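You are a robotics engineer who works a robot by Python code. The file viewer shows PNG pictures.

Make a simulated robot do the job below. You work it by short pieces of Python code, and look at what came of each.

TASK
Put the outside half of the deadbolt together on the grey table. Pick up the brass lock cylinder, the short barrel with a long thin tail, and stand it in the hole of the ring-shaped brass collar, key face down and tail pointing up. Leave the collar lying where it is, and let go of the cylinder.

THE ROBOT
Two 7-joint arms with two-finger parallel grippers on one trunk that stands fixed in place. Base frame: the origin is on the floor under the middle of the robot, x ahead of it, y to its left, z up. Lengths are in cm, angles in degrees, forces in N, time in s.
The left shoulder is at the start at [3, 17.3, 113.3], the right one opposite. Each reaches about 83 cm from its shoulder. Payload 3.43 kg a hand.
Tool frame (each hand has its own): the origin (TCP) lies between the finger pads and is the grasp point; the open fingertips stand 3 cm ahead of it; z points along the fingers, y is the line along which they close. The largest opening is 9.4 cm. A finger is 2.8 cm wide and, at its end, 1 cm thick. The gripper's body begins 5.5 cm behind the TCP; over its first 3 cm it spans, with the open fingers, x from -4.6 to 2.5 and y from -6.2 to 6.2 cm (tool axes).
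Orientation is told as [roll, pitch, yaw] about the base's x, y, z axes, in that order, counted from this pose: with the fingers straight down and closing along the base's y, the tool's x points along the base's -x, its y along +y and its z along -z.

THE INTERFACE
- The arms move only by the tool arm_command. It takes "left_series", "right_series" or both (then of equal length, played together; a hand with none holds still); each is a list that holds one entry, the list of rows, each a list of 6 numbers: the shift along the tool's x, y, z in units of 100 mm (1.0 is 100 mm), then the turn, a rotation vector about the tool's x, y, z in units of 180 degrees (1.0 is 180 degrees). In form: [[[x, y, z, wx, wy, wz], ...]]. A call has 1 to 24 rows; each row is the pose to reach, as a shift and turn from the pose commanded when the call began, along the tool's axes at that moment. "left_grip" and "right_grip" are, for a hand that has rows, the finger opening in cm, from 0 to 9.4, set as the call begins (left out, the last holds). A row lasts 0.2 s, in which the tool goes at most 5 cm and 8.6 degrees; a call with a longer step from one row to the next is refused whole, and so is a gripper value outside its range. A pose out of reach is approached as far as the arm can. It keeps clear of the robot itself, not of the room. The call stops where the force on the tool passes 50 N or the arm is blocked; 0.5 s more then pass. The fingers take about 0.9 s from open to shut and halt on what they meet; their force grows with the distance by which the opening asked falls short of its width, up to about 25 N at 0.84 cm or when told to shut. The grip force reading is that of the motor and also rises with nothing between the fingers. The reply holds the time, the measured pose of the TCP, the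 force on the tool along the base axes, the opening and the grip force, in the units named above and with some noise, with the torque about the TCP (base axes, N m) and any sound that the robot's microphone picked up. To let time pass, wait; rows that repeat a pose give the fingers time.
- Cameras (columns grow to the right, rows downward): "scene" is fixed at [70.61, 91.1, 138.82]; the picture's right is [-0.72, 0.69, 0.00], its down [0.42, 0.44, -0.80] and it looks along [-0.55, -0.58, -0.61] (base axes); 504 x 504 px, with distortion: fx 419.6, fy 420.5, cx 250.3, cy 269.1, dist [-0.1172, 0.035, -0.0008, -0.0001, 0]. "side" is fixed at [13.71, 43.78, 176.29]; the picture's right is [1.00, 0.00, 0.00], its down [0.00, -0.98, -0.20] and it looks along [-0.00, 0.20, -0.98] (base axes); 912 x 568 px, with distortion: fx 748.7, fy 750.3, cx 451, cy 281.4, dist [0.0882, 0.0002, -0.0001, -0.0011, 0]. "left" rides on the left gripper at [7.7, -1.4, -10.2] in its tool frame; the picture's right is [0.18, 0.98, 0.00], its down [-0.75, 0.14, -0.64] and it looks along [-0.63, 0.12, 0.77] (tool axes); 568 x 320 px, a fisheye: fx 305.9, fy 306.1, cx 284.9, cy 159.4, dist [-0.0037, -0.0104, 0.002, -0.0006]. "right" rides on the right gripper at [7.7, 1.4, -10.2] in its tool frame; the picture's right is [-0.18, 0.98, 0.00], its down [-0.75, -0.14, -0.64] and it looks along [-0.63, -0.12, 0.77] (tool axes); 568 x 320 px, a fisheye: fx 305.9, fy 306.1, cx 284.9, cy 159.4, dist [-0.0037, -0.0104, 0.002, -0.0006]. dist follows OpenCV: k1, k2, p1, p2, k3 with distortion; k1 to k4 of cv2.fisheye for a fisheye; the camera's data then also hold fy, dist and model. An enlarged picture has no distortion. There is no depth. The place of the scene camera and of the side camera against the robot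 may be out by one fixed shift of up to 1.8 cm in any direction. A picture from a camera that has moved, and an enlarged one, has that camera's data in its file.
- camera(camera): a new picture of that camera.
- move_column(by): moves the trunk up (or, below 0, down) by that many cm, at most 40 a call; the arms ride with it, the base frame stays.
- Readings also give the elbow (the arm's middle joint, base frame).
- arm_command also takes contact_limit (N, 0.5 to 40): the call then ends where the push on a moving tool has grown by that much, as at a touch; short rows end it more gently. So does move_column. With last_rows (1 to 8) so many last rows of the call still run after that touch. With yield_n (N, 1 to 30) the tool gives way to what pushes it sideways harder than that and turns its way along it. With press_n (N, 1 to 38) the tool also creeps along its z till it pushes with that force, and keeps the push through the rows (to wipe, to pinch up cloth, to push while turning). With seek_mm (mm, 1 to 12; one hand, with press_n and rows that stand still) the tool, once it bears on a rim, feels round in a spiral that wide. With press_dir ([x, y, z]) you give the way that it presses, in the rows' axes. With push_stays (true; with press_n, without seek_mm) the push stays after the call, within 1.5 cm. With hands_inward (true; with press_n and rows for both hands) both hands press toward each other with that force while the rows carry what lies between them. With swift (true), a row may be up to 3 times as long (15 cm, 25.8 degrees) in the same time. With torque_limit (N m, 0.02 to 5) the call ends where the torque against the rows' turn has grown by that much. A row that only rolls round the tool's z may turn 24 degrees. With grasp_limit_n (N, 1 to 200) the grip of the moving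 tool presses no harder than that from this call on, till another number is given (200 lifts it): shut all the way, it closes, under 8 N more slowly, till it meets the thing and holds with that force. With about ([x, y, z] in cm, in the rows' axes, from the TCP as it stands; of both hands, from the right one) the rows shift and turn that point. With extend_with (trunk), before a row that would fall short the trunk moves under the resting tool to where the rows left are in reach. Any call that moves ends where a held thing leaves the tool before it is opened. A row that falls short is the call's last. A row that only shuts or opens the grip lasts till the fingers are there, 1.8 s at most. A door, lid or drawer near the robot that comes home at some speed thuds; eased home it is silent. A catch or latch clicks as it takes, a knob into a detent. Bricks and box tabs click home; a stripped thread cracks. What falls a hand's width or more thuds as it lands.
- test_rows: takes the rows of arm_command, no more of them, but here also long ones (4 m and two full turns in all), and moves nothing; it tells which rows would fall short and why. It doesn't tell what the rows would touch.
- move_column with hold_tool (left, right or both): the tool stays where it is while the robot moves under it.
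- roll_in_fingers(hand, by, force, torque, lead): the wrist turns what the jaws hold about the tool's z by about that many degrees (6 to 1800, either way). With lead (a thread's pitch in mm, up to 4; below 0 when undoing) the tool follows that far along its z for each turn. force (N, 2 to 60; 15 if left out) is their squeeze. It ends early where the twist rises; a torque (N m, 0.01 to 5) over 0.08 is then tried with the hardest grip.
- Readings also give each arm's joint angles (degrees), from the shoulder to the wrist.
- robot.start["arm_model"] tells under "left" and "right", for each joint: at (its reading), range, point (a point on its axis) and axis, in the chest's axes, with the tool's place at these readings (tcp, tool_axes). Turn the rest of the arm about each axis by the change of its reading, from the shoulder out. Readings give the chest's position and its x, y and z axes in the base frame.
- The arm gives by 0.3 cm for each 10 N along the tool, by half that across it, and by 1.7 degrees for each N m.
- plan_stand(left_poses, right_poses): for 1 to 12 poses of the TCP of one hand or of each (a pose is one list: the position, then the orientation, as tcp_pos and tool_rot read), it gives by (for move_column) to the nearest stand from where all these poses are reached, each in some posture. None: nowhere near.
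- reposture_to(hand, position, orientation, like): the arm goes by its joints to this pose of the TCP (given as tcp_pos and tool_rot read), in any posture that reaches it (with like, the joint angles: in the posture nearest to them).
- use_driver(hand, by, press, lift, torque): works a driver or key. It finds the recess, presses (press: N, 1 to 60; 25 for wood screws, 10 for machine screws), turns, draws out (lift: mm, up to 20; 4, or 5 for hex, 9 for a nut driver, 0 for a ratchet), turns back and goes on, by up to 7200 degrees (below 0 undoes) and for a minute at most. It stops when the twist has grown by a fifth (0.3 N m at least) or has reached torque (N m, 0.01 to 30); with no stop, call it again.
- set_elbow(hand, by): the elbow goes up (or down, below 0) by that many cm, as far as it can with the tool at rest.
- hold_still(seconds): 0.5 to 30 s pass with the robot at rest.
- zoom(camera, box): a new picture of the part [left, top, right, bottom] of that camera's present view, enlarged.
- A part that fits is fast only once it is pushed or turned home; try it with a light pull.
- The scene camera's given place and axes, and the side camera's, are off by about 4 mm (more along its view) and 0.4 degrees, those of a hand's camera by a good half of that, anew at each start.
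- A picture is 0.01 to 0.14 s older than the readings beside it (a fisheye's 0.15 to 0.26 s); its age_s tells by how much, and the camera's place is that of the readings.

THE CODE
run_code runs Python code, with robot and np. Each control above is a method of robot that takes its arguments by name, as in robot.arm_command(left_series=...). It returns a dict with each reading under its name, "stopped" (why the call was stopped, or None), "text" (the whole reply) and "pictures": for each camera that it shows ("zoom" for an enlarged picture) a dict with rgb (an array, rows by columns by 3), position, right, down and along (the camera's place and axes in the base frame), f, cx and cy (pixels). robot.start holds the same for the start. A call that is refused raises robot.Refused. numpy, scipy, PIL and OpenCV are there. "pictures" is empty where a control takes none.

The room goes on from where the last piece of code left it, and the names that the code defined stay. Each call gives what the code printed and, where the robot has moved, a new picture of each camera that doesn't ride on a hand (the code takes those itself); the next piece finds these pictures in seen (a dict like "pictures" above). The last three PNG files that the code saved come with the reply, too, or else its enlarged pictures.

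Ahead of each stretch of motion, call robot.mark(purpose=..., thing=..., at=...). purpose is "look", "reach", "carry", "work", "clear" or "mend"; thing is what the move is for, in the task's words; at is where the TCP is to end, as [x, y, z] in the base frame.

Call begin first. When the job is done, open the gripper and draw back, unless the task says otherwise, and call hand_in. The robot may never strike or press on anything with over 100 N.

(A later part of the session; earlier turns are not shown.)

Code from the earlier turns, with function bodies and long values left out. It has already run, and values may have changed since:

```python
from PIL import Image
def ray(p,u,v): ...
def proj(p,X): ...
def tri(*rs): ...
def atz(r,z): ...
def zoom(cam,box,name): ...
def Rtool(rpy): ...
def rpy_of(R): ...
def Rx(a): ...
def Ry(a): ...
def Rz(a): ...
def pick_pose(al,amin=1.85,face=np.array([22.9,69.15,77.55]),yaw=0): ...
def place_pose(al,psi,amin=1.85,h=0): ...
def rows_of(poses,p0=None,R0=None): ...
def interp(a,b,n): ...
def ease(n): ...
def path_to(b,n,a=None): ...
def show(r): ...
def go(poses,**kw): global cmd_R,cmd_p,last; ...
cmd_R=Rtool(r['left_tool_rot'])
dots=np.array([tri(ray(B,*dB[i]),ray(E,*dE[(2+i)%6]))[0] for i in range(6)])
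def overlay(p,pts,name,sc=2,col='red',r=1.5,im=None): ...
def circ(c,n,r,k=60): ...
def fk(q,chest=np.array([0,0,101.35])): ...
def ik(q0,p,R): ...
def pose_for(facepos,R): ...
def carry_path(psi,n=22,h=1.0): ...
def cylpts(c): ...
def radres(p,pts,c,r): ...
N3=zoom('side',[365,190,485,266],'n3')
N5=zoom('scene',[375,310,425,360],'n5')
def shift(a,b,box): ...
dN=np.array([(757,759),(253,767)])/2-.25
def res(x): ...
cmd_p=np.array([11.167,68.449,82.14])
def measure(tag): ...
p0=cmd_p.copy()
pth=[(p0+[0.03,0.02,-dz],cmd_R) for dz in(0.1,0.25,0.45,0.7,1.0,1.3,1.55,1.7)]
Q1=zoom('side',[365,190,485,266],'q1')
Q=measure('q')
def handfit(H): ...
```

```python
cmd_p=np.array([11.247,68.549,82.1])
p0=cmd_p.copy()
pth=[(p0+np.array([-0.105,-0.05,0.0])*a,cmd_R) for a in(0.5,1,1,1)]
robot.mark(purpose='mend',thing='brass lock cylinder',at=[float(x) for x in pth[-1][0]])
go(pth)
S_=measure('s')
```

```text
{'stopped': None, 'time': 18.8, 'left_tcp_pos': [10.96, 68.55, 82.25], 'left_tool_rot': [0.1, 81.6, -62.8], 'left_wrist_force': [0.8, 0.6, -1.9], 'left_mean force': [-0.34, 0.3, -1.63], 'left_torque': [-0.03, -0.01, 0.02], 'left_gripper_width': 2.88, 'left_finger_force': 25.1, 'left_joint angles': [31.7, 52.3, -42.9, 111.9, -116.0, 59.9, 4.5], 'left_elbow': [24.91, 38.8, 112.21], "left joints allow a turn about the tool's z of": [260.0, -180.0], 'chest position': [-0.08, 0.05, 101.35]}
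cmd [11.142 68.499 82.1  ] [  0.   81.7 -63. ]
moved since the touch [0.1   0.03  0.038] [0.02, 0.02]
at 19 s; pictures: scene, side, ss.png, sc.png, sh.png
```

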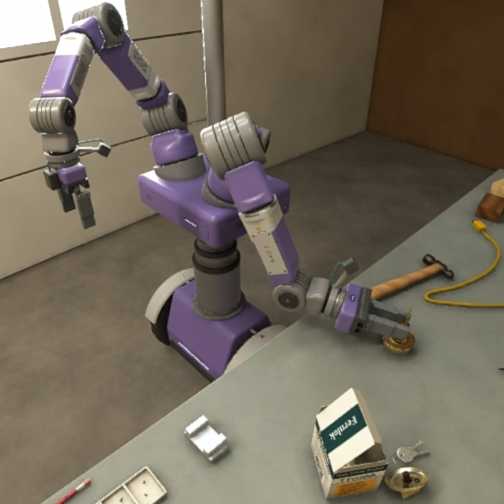

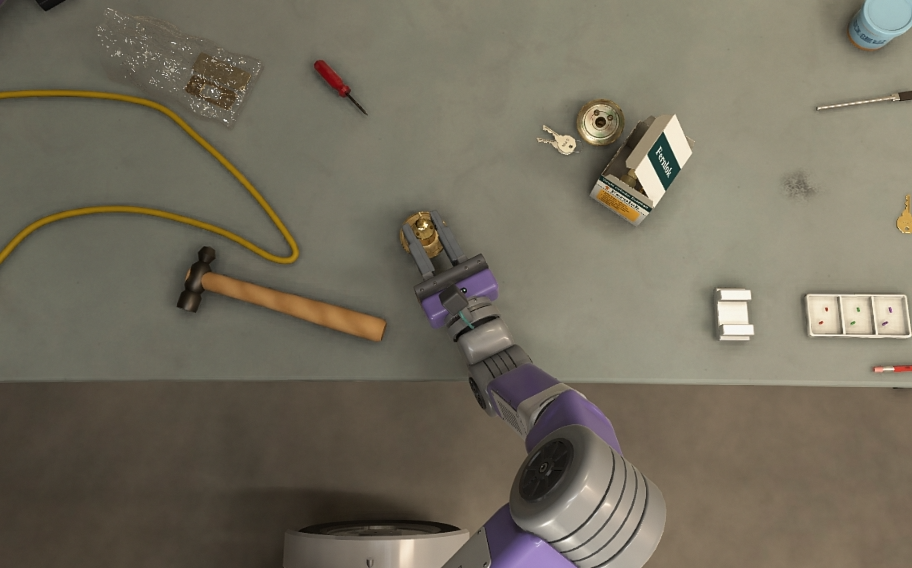

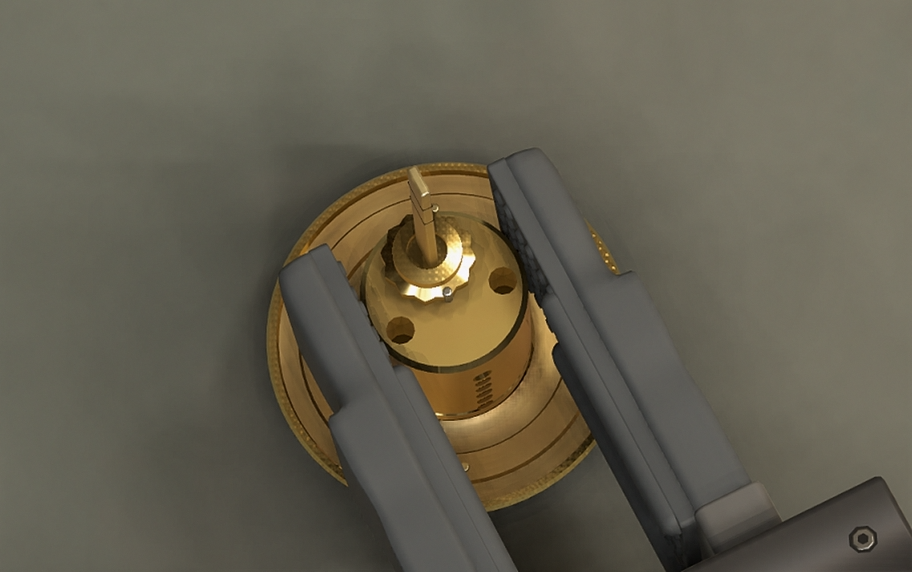

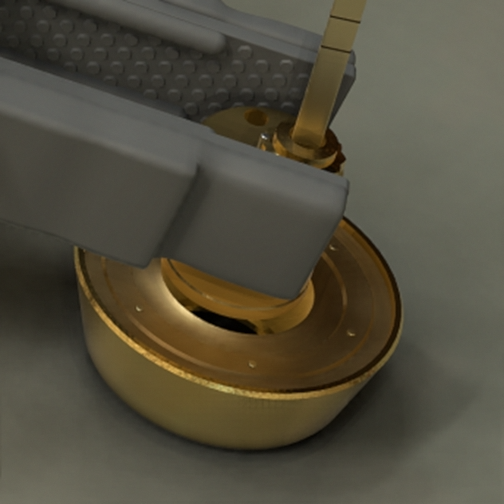

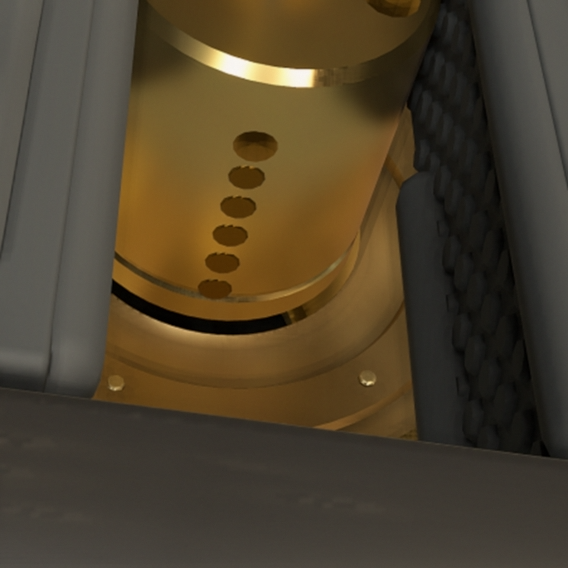

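```python
p0=cmd_p.copy()
pth=[(p0+[0,0,-dz],cmd_R) for dz in(0.1,0.25,0.45,0.7,1.0,1.25,1.45,1.55)]
robot.mark(purpose='carry',thing='brass lock cylinder',at=[float(x) for x in pth[-1][0]])
go(pth,contact_limit=5)
T1=zoom('side',[365,190,485,266],'t1');overlay(T1,dots,'t1',sc=1)
T2=zoom('scene',[325,280,435,390],'t2');T3=zoom('left',[205,30,385,210],'t3')
```

```text
{'stopped': "stopped in row 4 (left hand): the force on the tool changed by as much as was asked; the commanded pose now lies on the row's line, as far along as the tool got", 'time': 20.0, 'left_tcp_pos': [10.96, 68.57, 82.22], 'left_tool_rot': [0.5, 81.7, -62.6], 'left_wrist_force': [-0.1, 0.0, 1.1], 'left_torque': [-0.02, -0.01, 0.01], 'left_gripper_width': 2.88, 'left_finger_force': 25.0, 'left_joint angles': [31.7, 52.4, -42.9, 111.8, -116.0, 59.9, 4.6], 'left_elbow': [24.91, 38.8, 112.21], "left joints allow a turn about the tool's z of": [260.0, -180.0], 'chest position': [-0.08, 0.04, 101.35]}
cmd [11.142 68.499 80.55 ] [  0.   81.7 -63. ]
at 20 s; pictures: scene, side, t1.png, t2.png, t3.png
```

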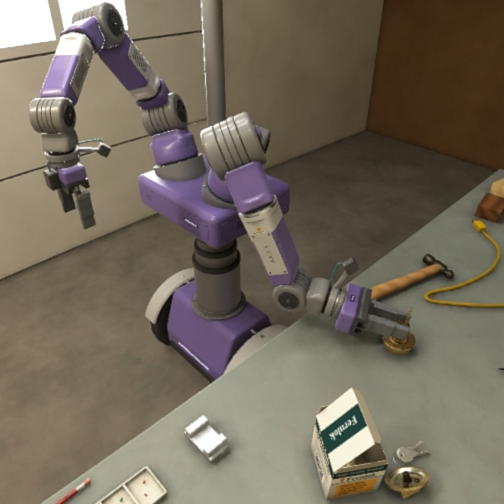

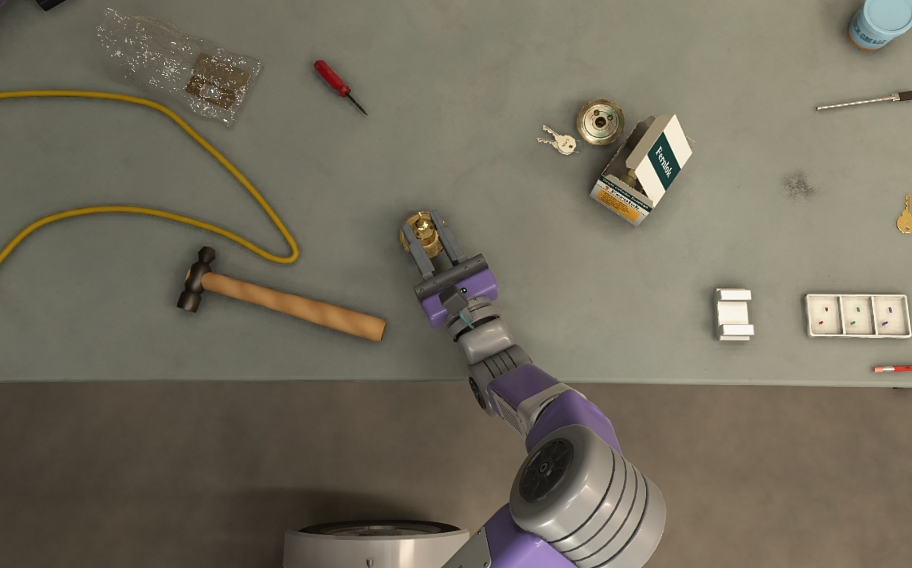

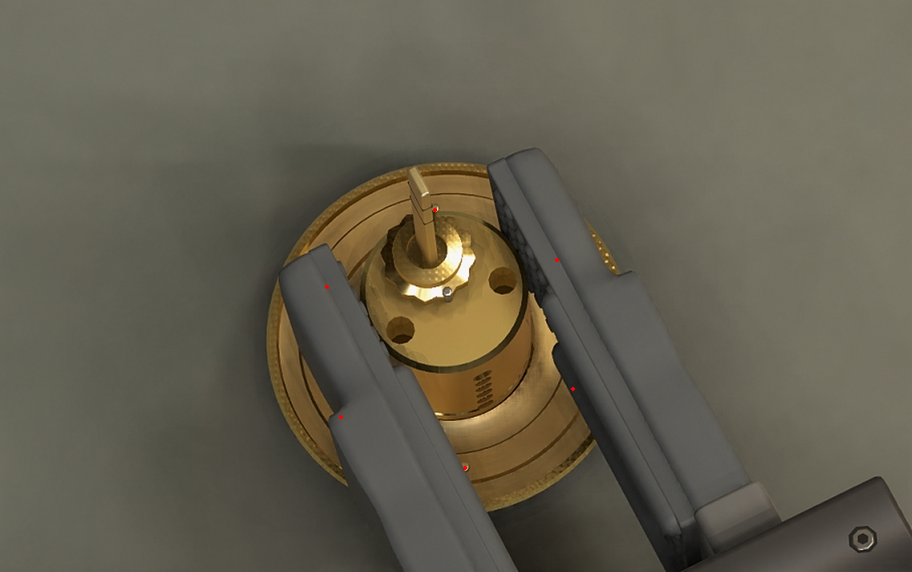

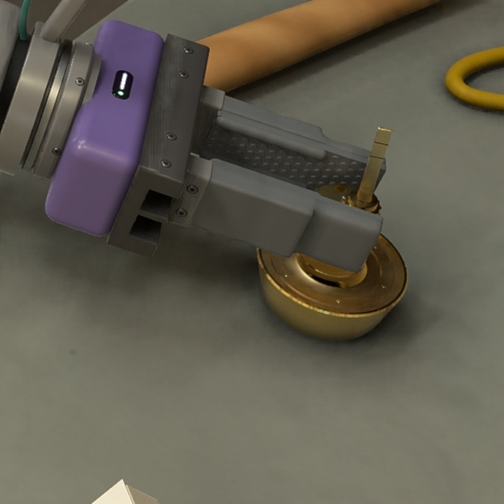

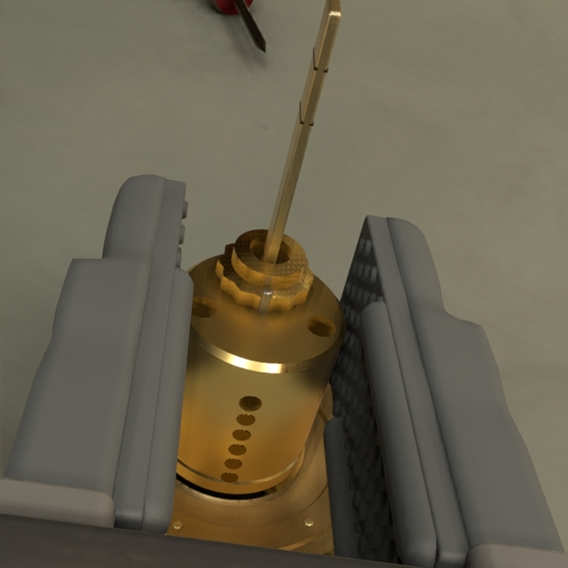

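```python
U1=zoom('side',[418,232,438,246],'u1')
U2=zoom('left',[265,165,315,215],'u2')
U3=zoom('scene',[387,328,411,352],'u3')
for p in(U1,U2,U3):print(p['f'],p['cx'],p['cy'],p['rgb'].shape)
```

```text
12080.5 826.5 968.4 (572, 912, 3)
2118.9 247.8 69.4 (568, 568, 3)
5773.2 -1833.6 -741.4 (504, 504, 3)
at 20 s; pictures: u1.png, u2.png, u3.png
```

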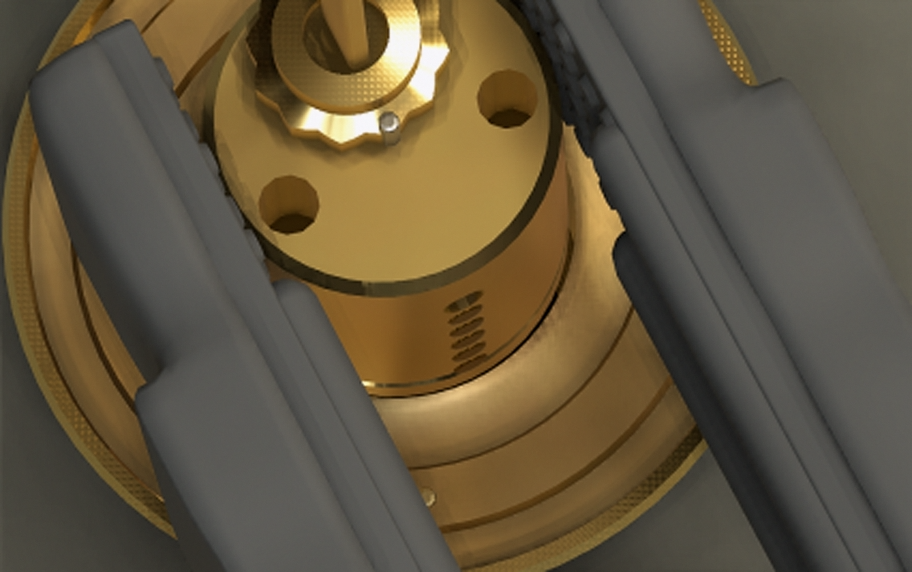

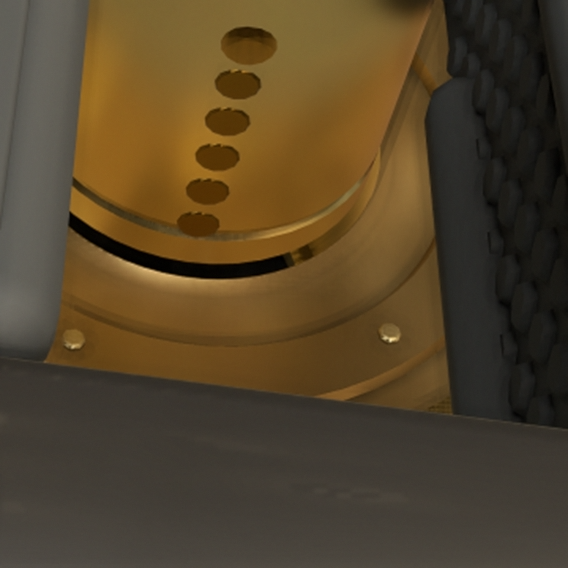

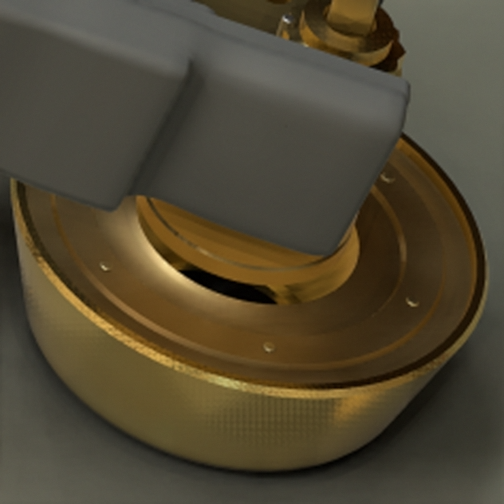

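```python
cmd_p=np.array([11.142,68.499,82.1])
p0=cmd_p.copy()
pth=[(p0+np.array([0.0,0.11,0.0])*a,cmd_R) for a in(0.5,1,1,1)]
robot.mark(purpose='mend',thing='brass lock cylinder',at=[float(x) for x in pth[-1][0]])
go(pth)
V_=measure('v')
U1=zoom('side',[418,232,438,246],'u1')
```

```text
{'stopped': None, 'time': 20.9, 'left_tcp_pos': [11.0, 68.59, 82.06], 'left_tool_rot': [0.0, 81.6, -62.9], 'left_wrist_force': [0.6, -0.1, -1.0], 'left_mean force': [-0.29, -0.11, -0.68], 'left_torque': [-0.03, -0.06, 0.0], 'left_gripper_width': 2.88, 'left_finger_force': 24.6, 'left_joint angles': [31.8, 52.5, -42.9, 111.6, -115.9, 59.7, 4.4], 'left_elbow': [24.62, 38.66, 112.29], "left joints allow a turn about the tool's z of": [260.0, -180.0], 'chest position': [-0.07, 0.06, 101.35]}
cmd [11.142 68.609 82.1  ] [  0.   81.7 -63. ]
moved since the touch [ 0.154  0.136 -0.077] [0.02, 0.02]
at 21 s; pictures: scene, side, vc.png, vh.png, u1.png
```

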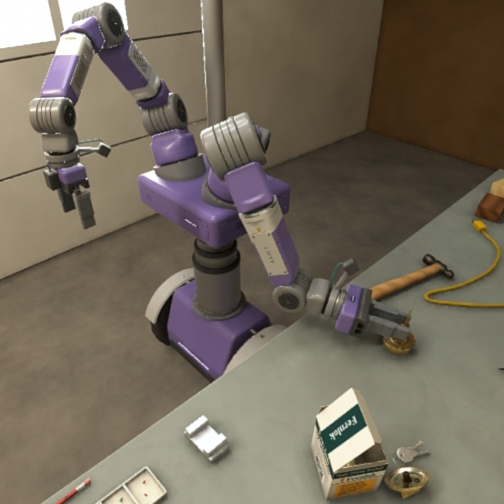

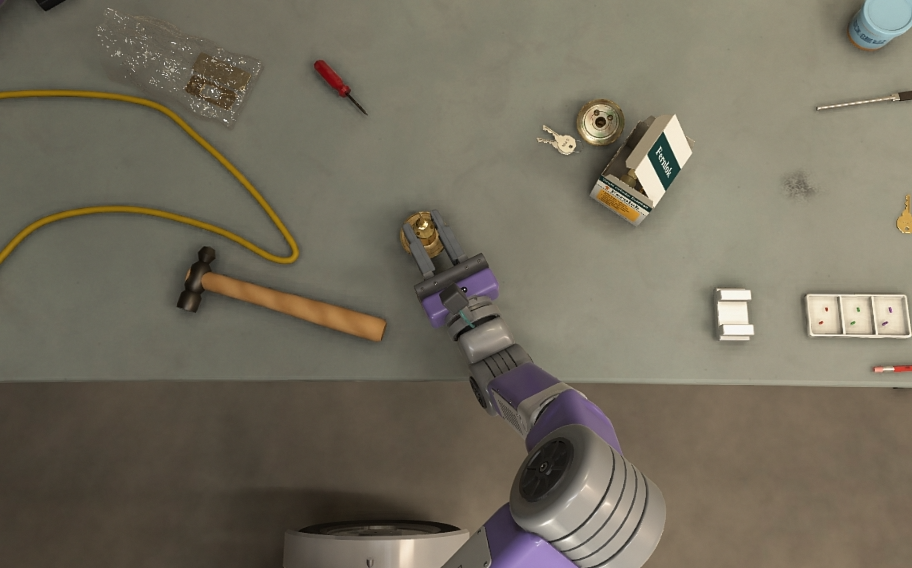

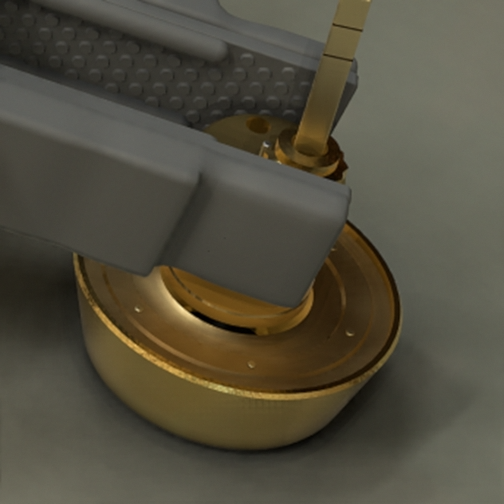

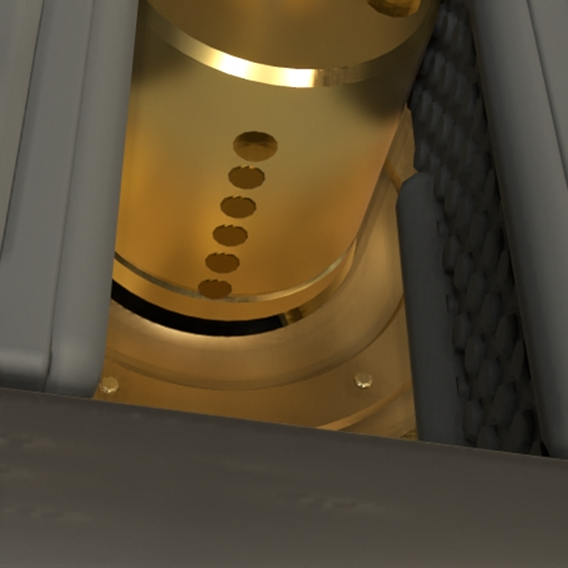

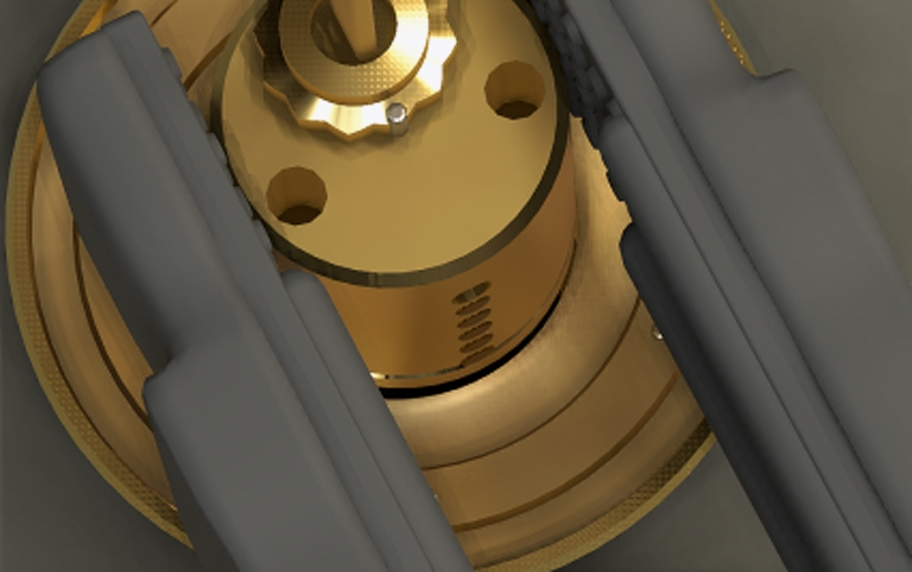

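```python
p0=cmd_p.copy()
pth=[(p0+[0,0,-dz],cmd_R) for dz in(0.15,0.4,0.7,1.0,1.25,1.45,1.55)]
robot.mark(purpose='carry',thing='brass lock cylinder',at=[float(x) for x in pth[-1][0]])
go(pth,contact_limit=6)
T1=zoom('side',[365,190,485,266],'t1');overlay(T1,dots,'t1',sc=1)
T2=zoom('scene',[325,280,435,390],'t2');T3=zoom('left',[205,30,385,210],'t3')
```

```text
{'stopped': None, 'time': 22.6, 'left_tcp_pos': [11.15, 68.62, 80.53], 'left_tool_rot': [0.5, 81.8, -62.5], 'left_wrist_force': [0.2, -0.4, -1.4], 'left_torque': [-0.02, -0.01, -0.01], 'left_gripper_width': 2.88, 'left_finger_force': 24.9, 'left_joint angles': [33.0, 55.1, -42.0, 110.0, -115.5, 60.0, 5.6], 'left_elbow': [25.07, 39.05, 110.7], "left joints allow a turn about the tool's z of": [270.0, -180.0], 'chest position': [-0.08, 0.05, 101.35]}
cmd [11.142 68.609 80.55 ] [  0.   81.7 -63. ]
at 23 s; pictures: scene, side, t1.png, t2.png, t3.png
```

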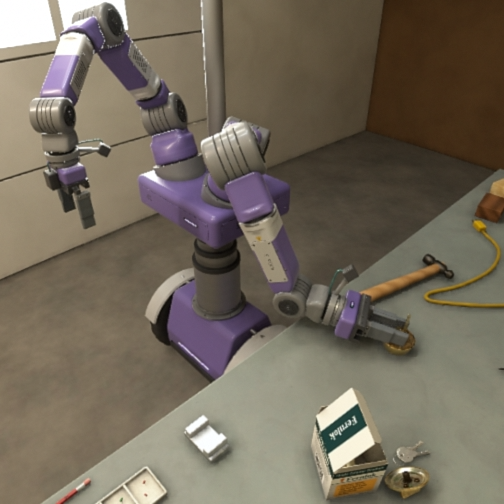

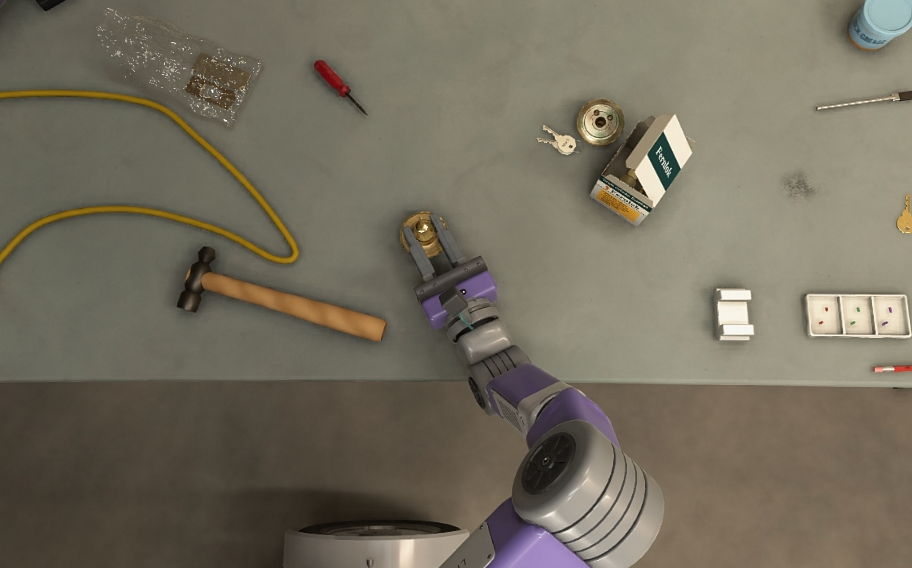

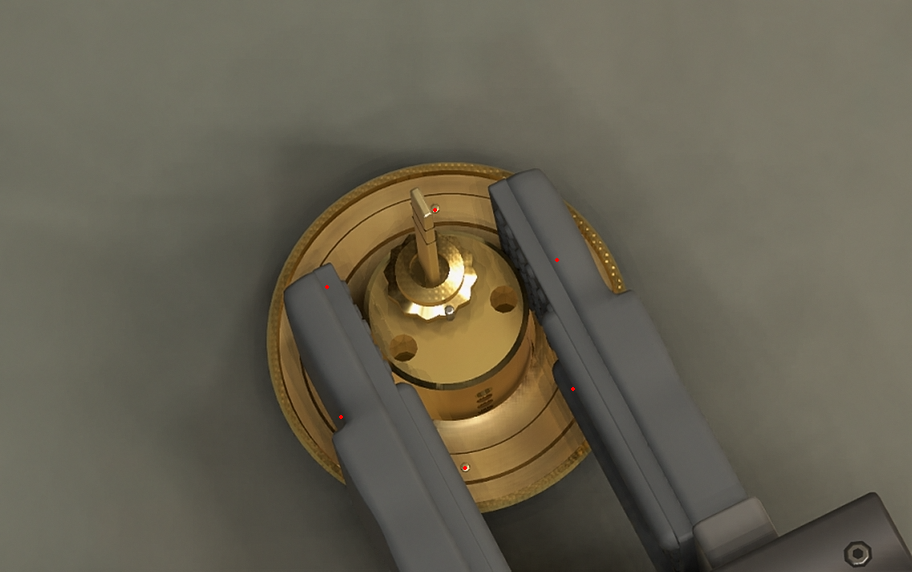

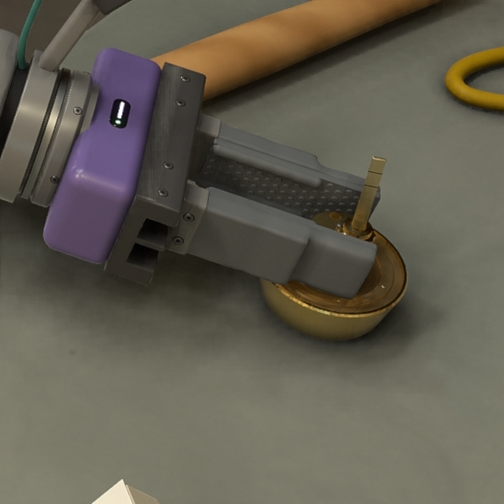

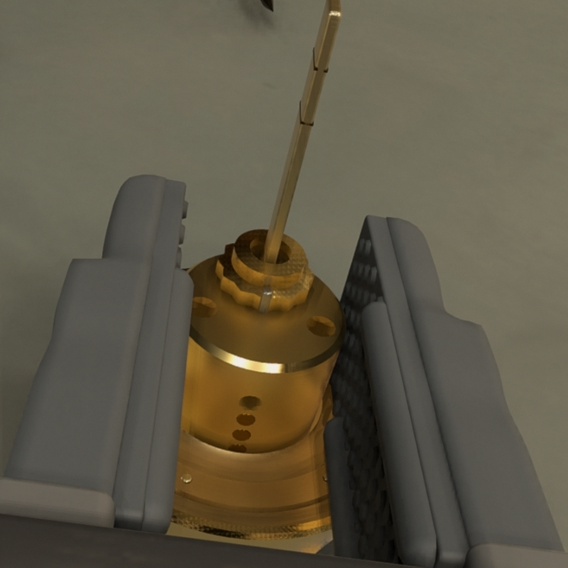

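```python
robot.mark(purpose='clear',thing='brass lock cylinder',at=[float(x) for x in cmd_p])
r=go([(cmd_p,cmd_R)],left_grip=5.0);print(r['text'][-300:])
W1=zoom('side',[365,190,485,266],'w1');overlay(W1,dots,'w1',sc=1)
W2=zoom('scene',[365,295,435,365],'w2');W3=zoom('left',[205,30,385,210],'w3')
```

```text
{'stopped': None, 'time': 23.6, 'left_tcp_pos': [11.15, 68.63, 80.55], 'left_tool_rot': [0.6, 81.7, -62.5], 'left_wrist_force': [-0.1, 0.2, -0.4], 'left_mean force': [-0.33, -0.22, -0.95], 'left_torque': [0.01, -0.03, 0.0], 'left_gripper_width': 4.96, 'left_finger_force': 0.0, 'left_joint angles': [33.0, 55.1, -42.0, 109.9, -115.5, 60.0, 5.6], 'left_elbow': [25.07, 39.05, 110.7], "left joints allow a turn about the tool's z of": [270.0, -180.0], 'chest position': [-0.08, 0.04, 101.35]}
cmd [11.142 68.609 80.55 ] [  0.   81.7 -63. ]
 angles: [-37.2, 39.0, -6.5, 94.4, -15.1, 58.5, 41.0]
right_elbow: [21.57, -12.69, 127.55]
left joints allow a turn about the tool's z of: [270.0, -180.0]
trunk travel left (down, up): [-13.0, 28.0]
chest position: [-0.08, 0.04, 101.35]
chest axes: [[1.0, 0.0, 0.0], [0.0, 1.0, 0.0], [0.0, 0.0, 1.0]]
at 24 s; pictures: scene, side, w1.png, w2.png, w3.png
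```

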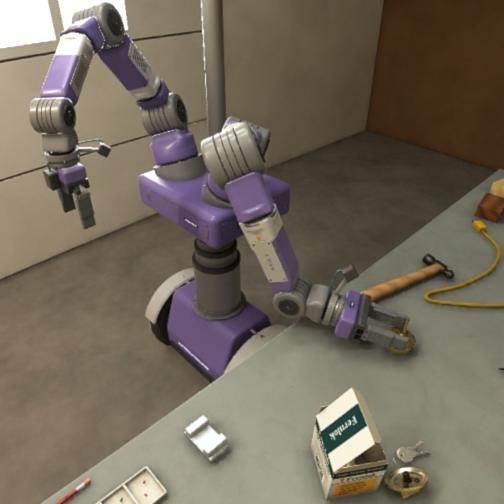

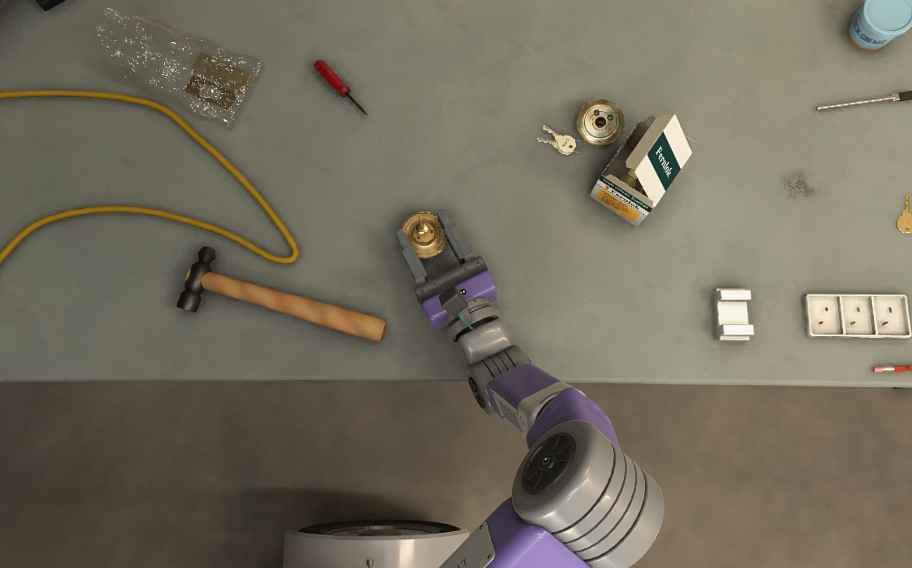

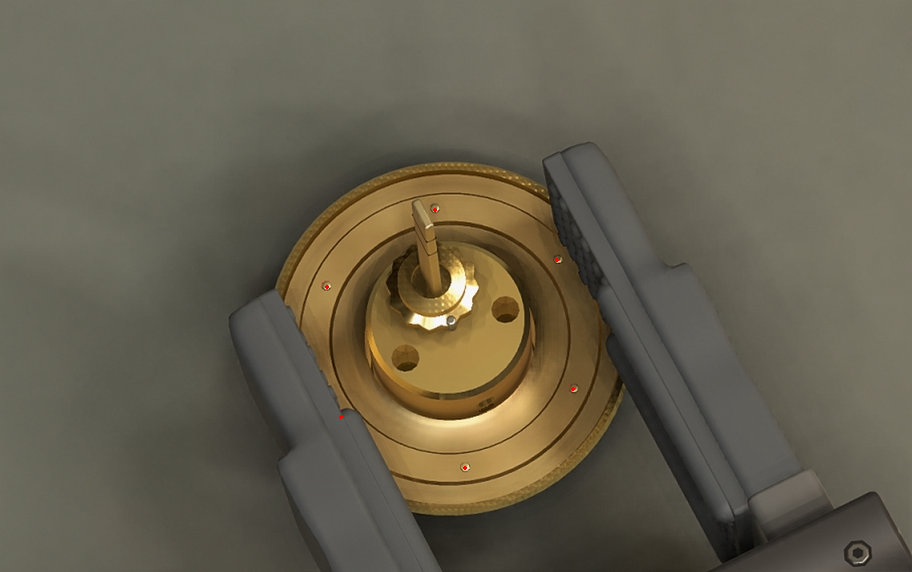

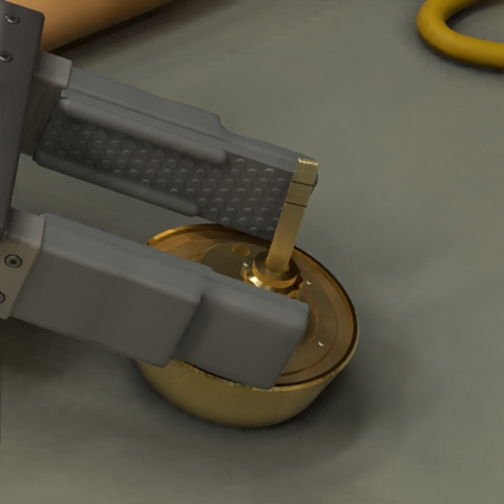

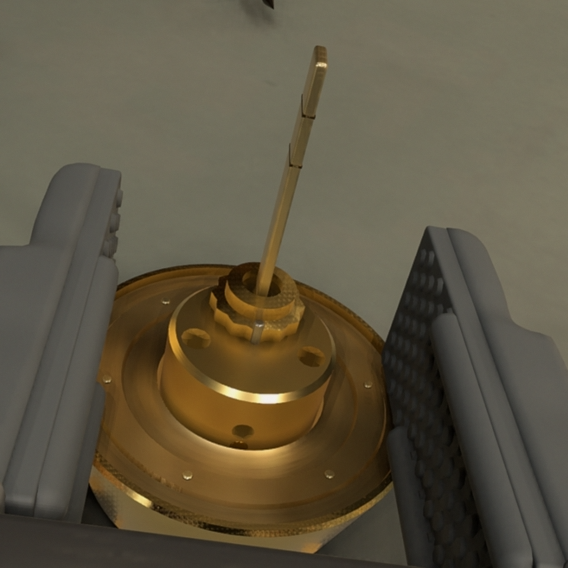

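```python
p0=cmd_p.copy();back=np.array([0.454,-0.891,0])
pth=[(p0+back*b+[0,0,u],cmd_R) for b,u in[(0.2,0.6),(1.0,1.8),(2.5,3.5),(4.6,5.5),(6.8,7.5),(8.6,9.0),(9.7,9.8),(10,10)]]
t=robot.test_rows(left_series=[rows_of(pth)]);print(t['text'])
robot.mark(purpose='clear',thing='brass lock cylinder',at=[float(x) for x in pth[-1][0]])
if 'every row' in t['text']: go(pth,left_grip=9.4)
X1=zoom('side',[365,190,485,266],'x1');overlay(X1,dots,'x1',sc=1)
X2=zoom('scene',[365,295,435,365],'x2')
print('screw hole',tri(ray(X1,405,358),ray(X2,241,250)),'tip',tri(ray(X1,422,213),ray(X2,309,161)))
```

```text
every row is in reach
{'stopped': None, 'time': 25.6, 'left_tcp_pos': [15.45, 59.62, 90.6], 'left_tool_rot': [0.1, 81.7, -62.9], 'left_wrist_force': [-0.6, -0.1, 0.2], 'left_torque': [0.02, -0.03, -0.01], 'left_gripper_width': 9.4, 'left_finger_force': 0.1, 'left_joint angles': [12.3, 36.3, -44.1, 128.5, -106.6, 68.9, -4.5], 'left_elbow': [23.26, 32.01, 121.98], "left joints allow a turn about the tool's z of": [170.0, -180.0], 'chest position': [-0.08, 0.05, 101.35]}
cmd [15.682 59.699 90.55 ] [  0.   81.7 -63. ]
screw hole (array([ 9.299, 69.619, 79.615]), [0.01, 0.01]) tip (array([ 9.788, 70.864, 84.341]), [0.03, 0.03])
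at 26 s; pictures: scene, side, x1.png, x2.png
```

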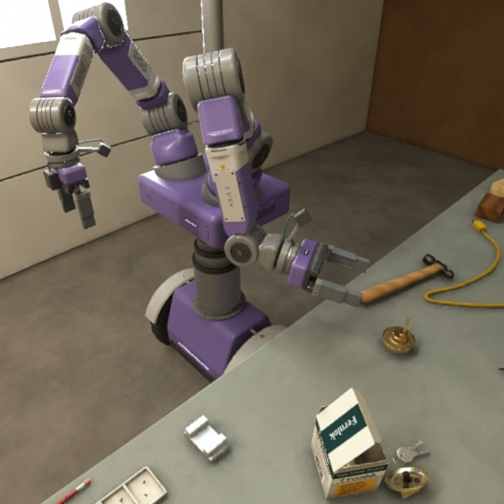

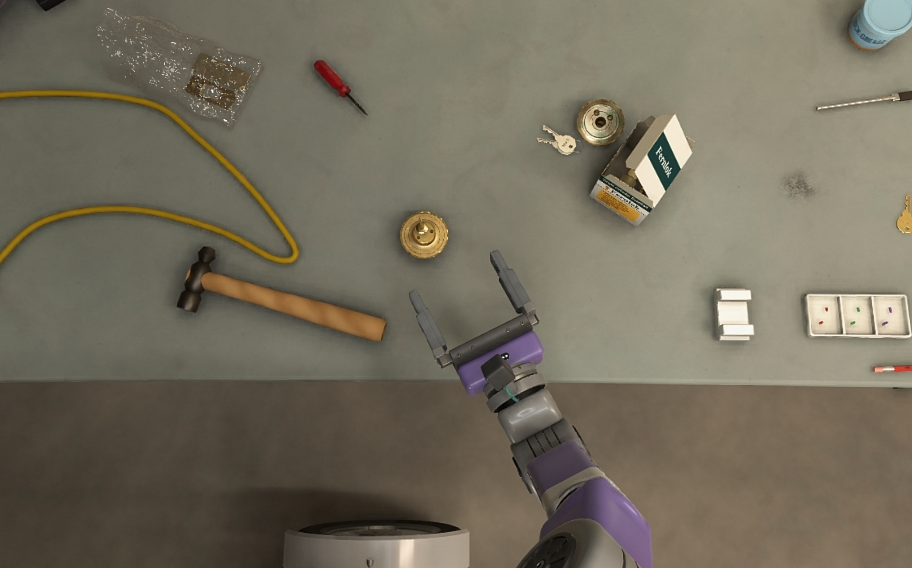

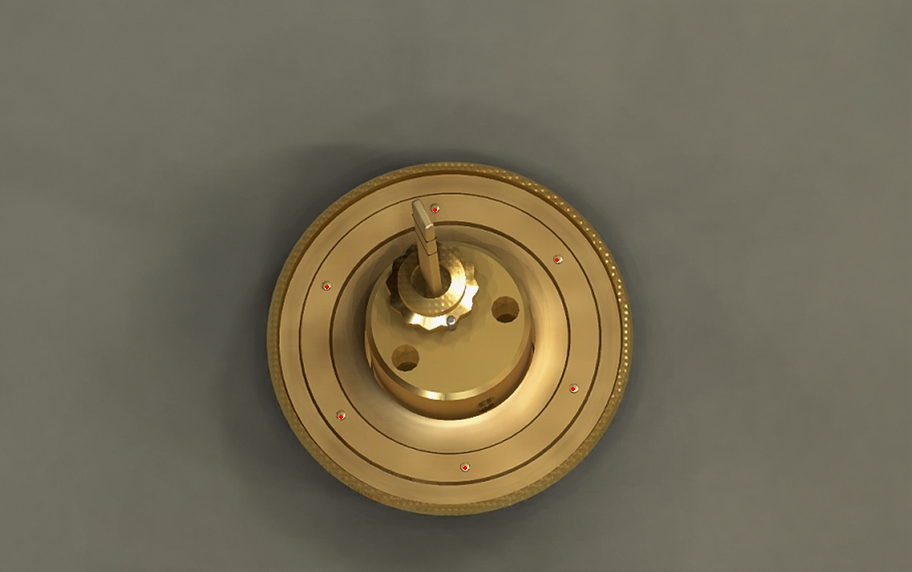

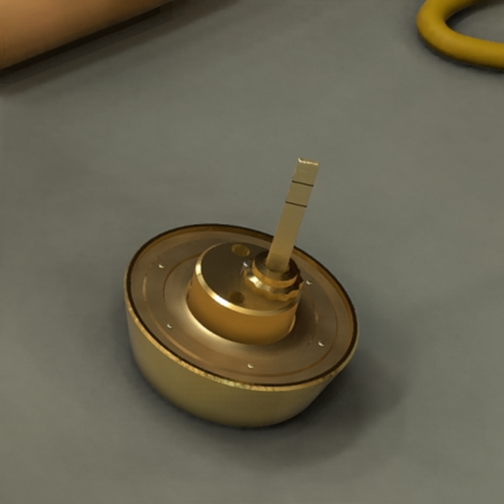

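Request:
hand_in()

```text
Handed in.
```

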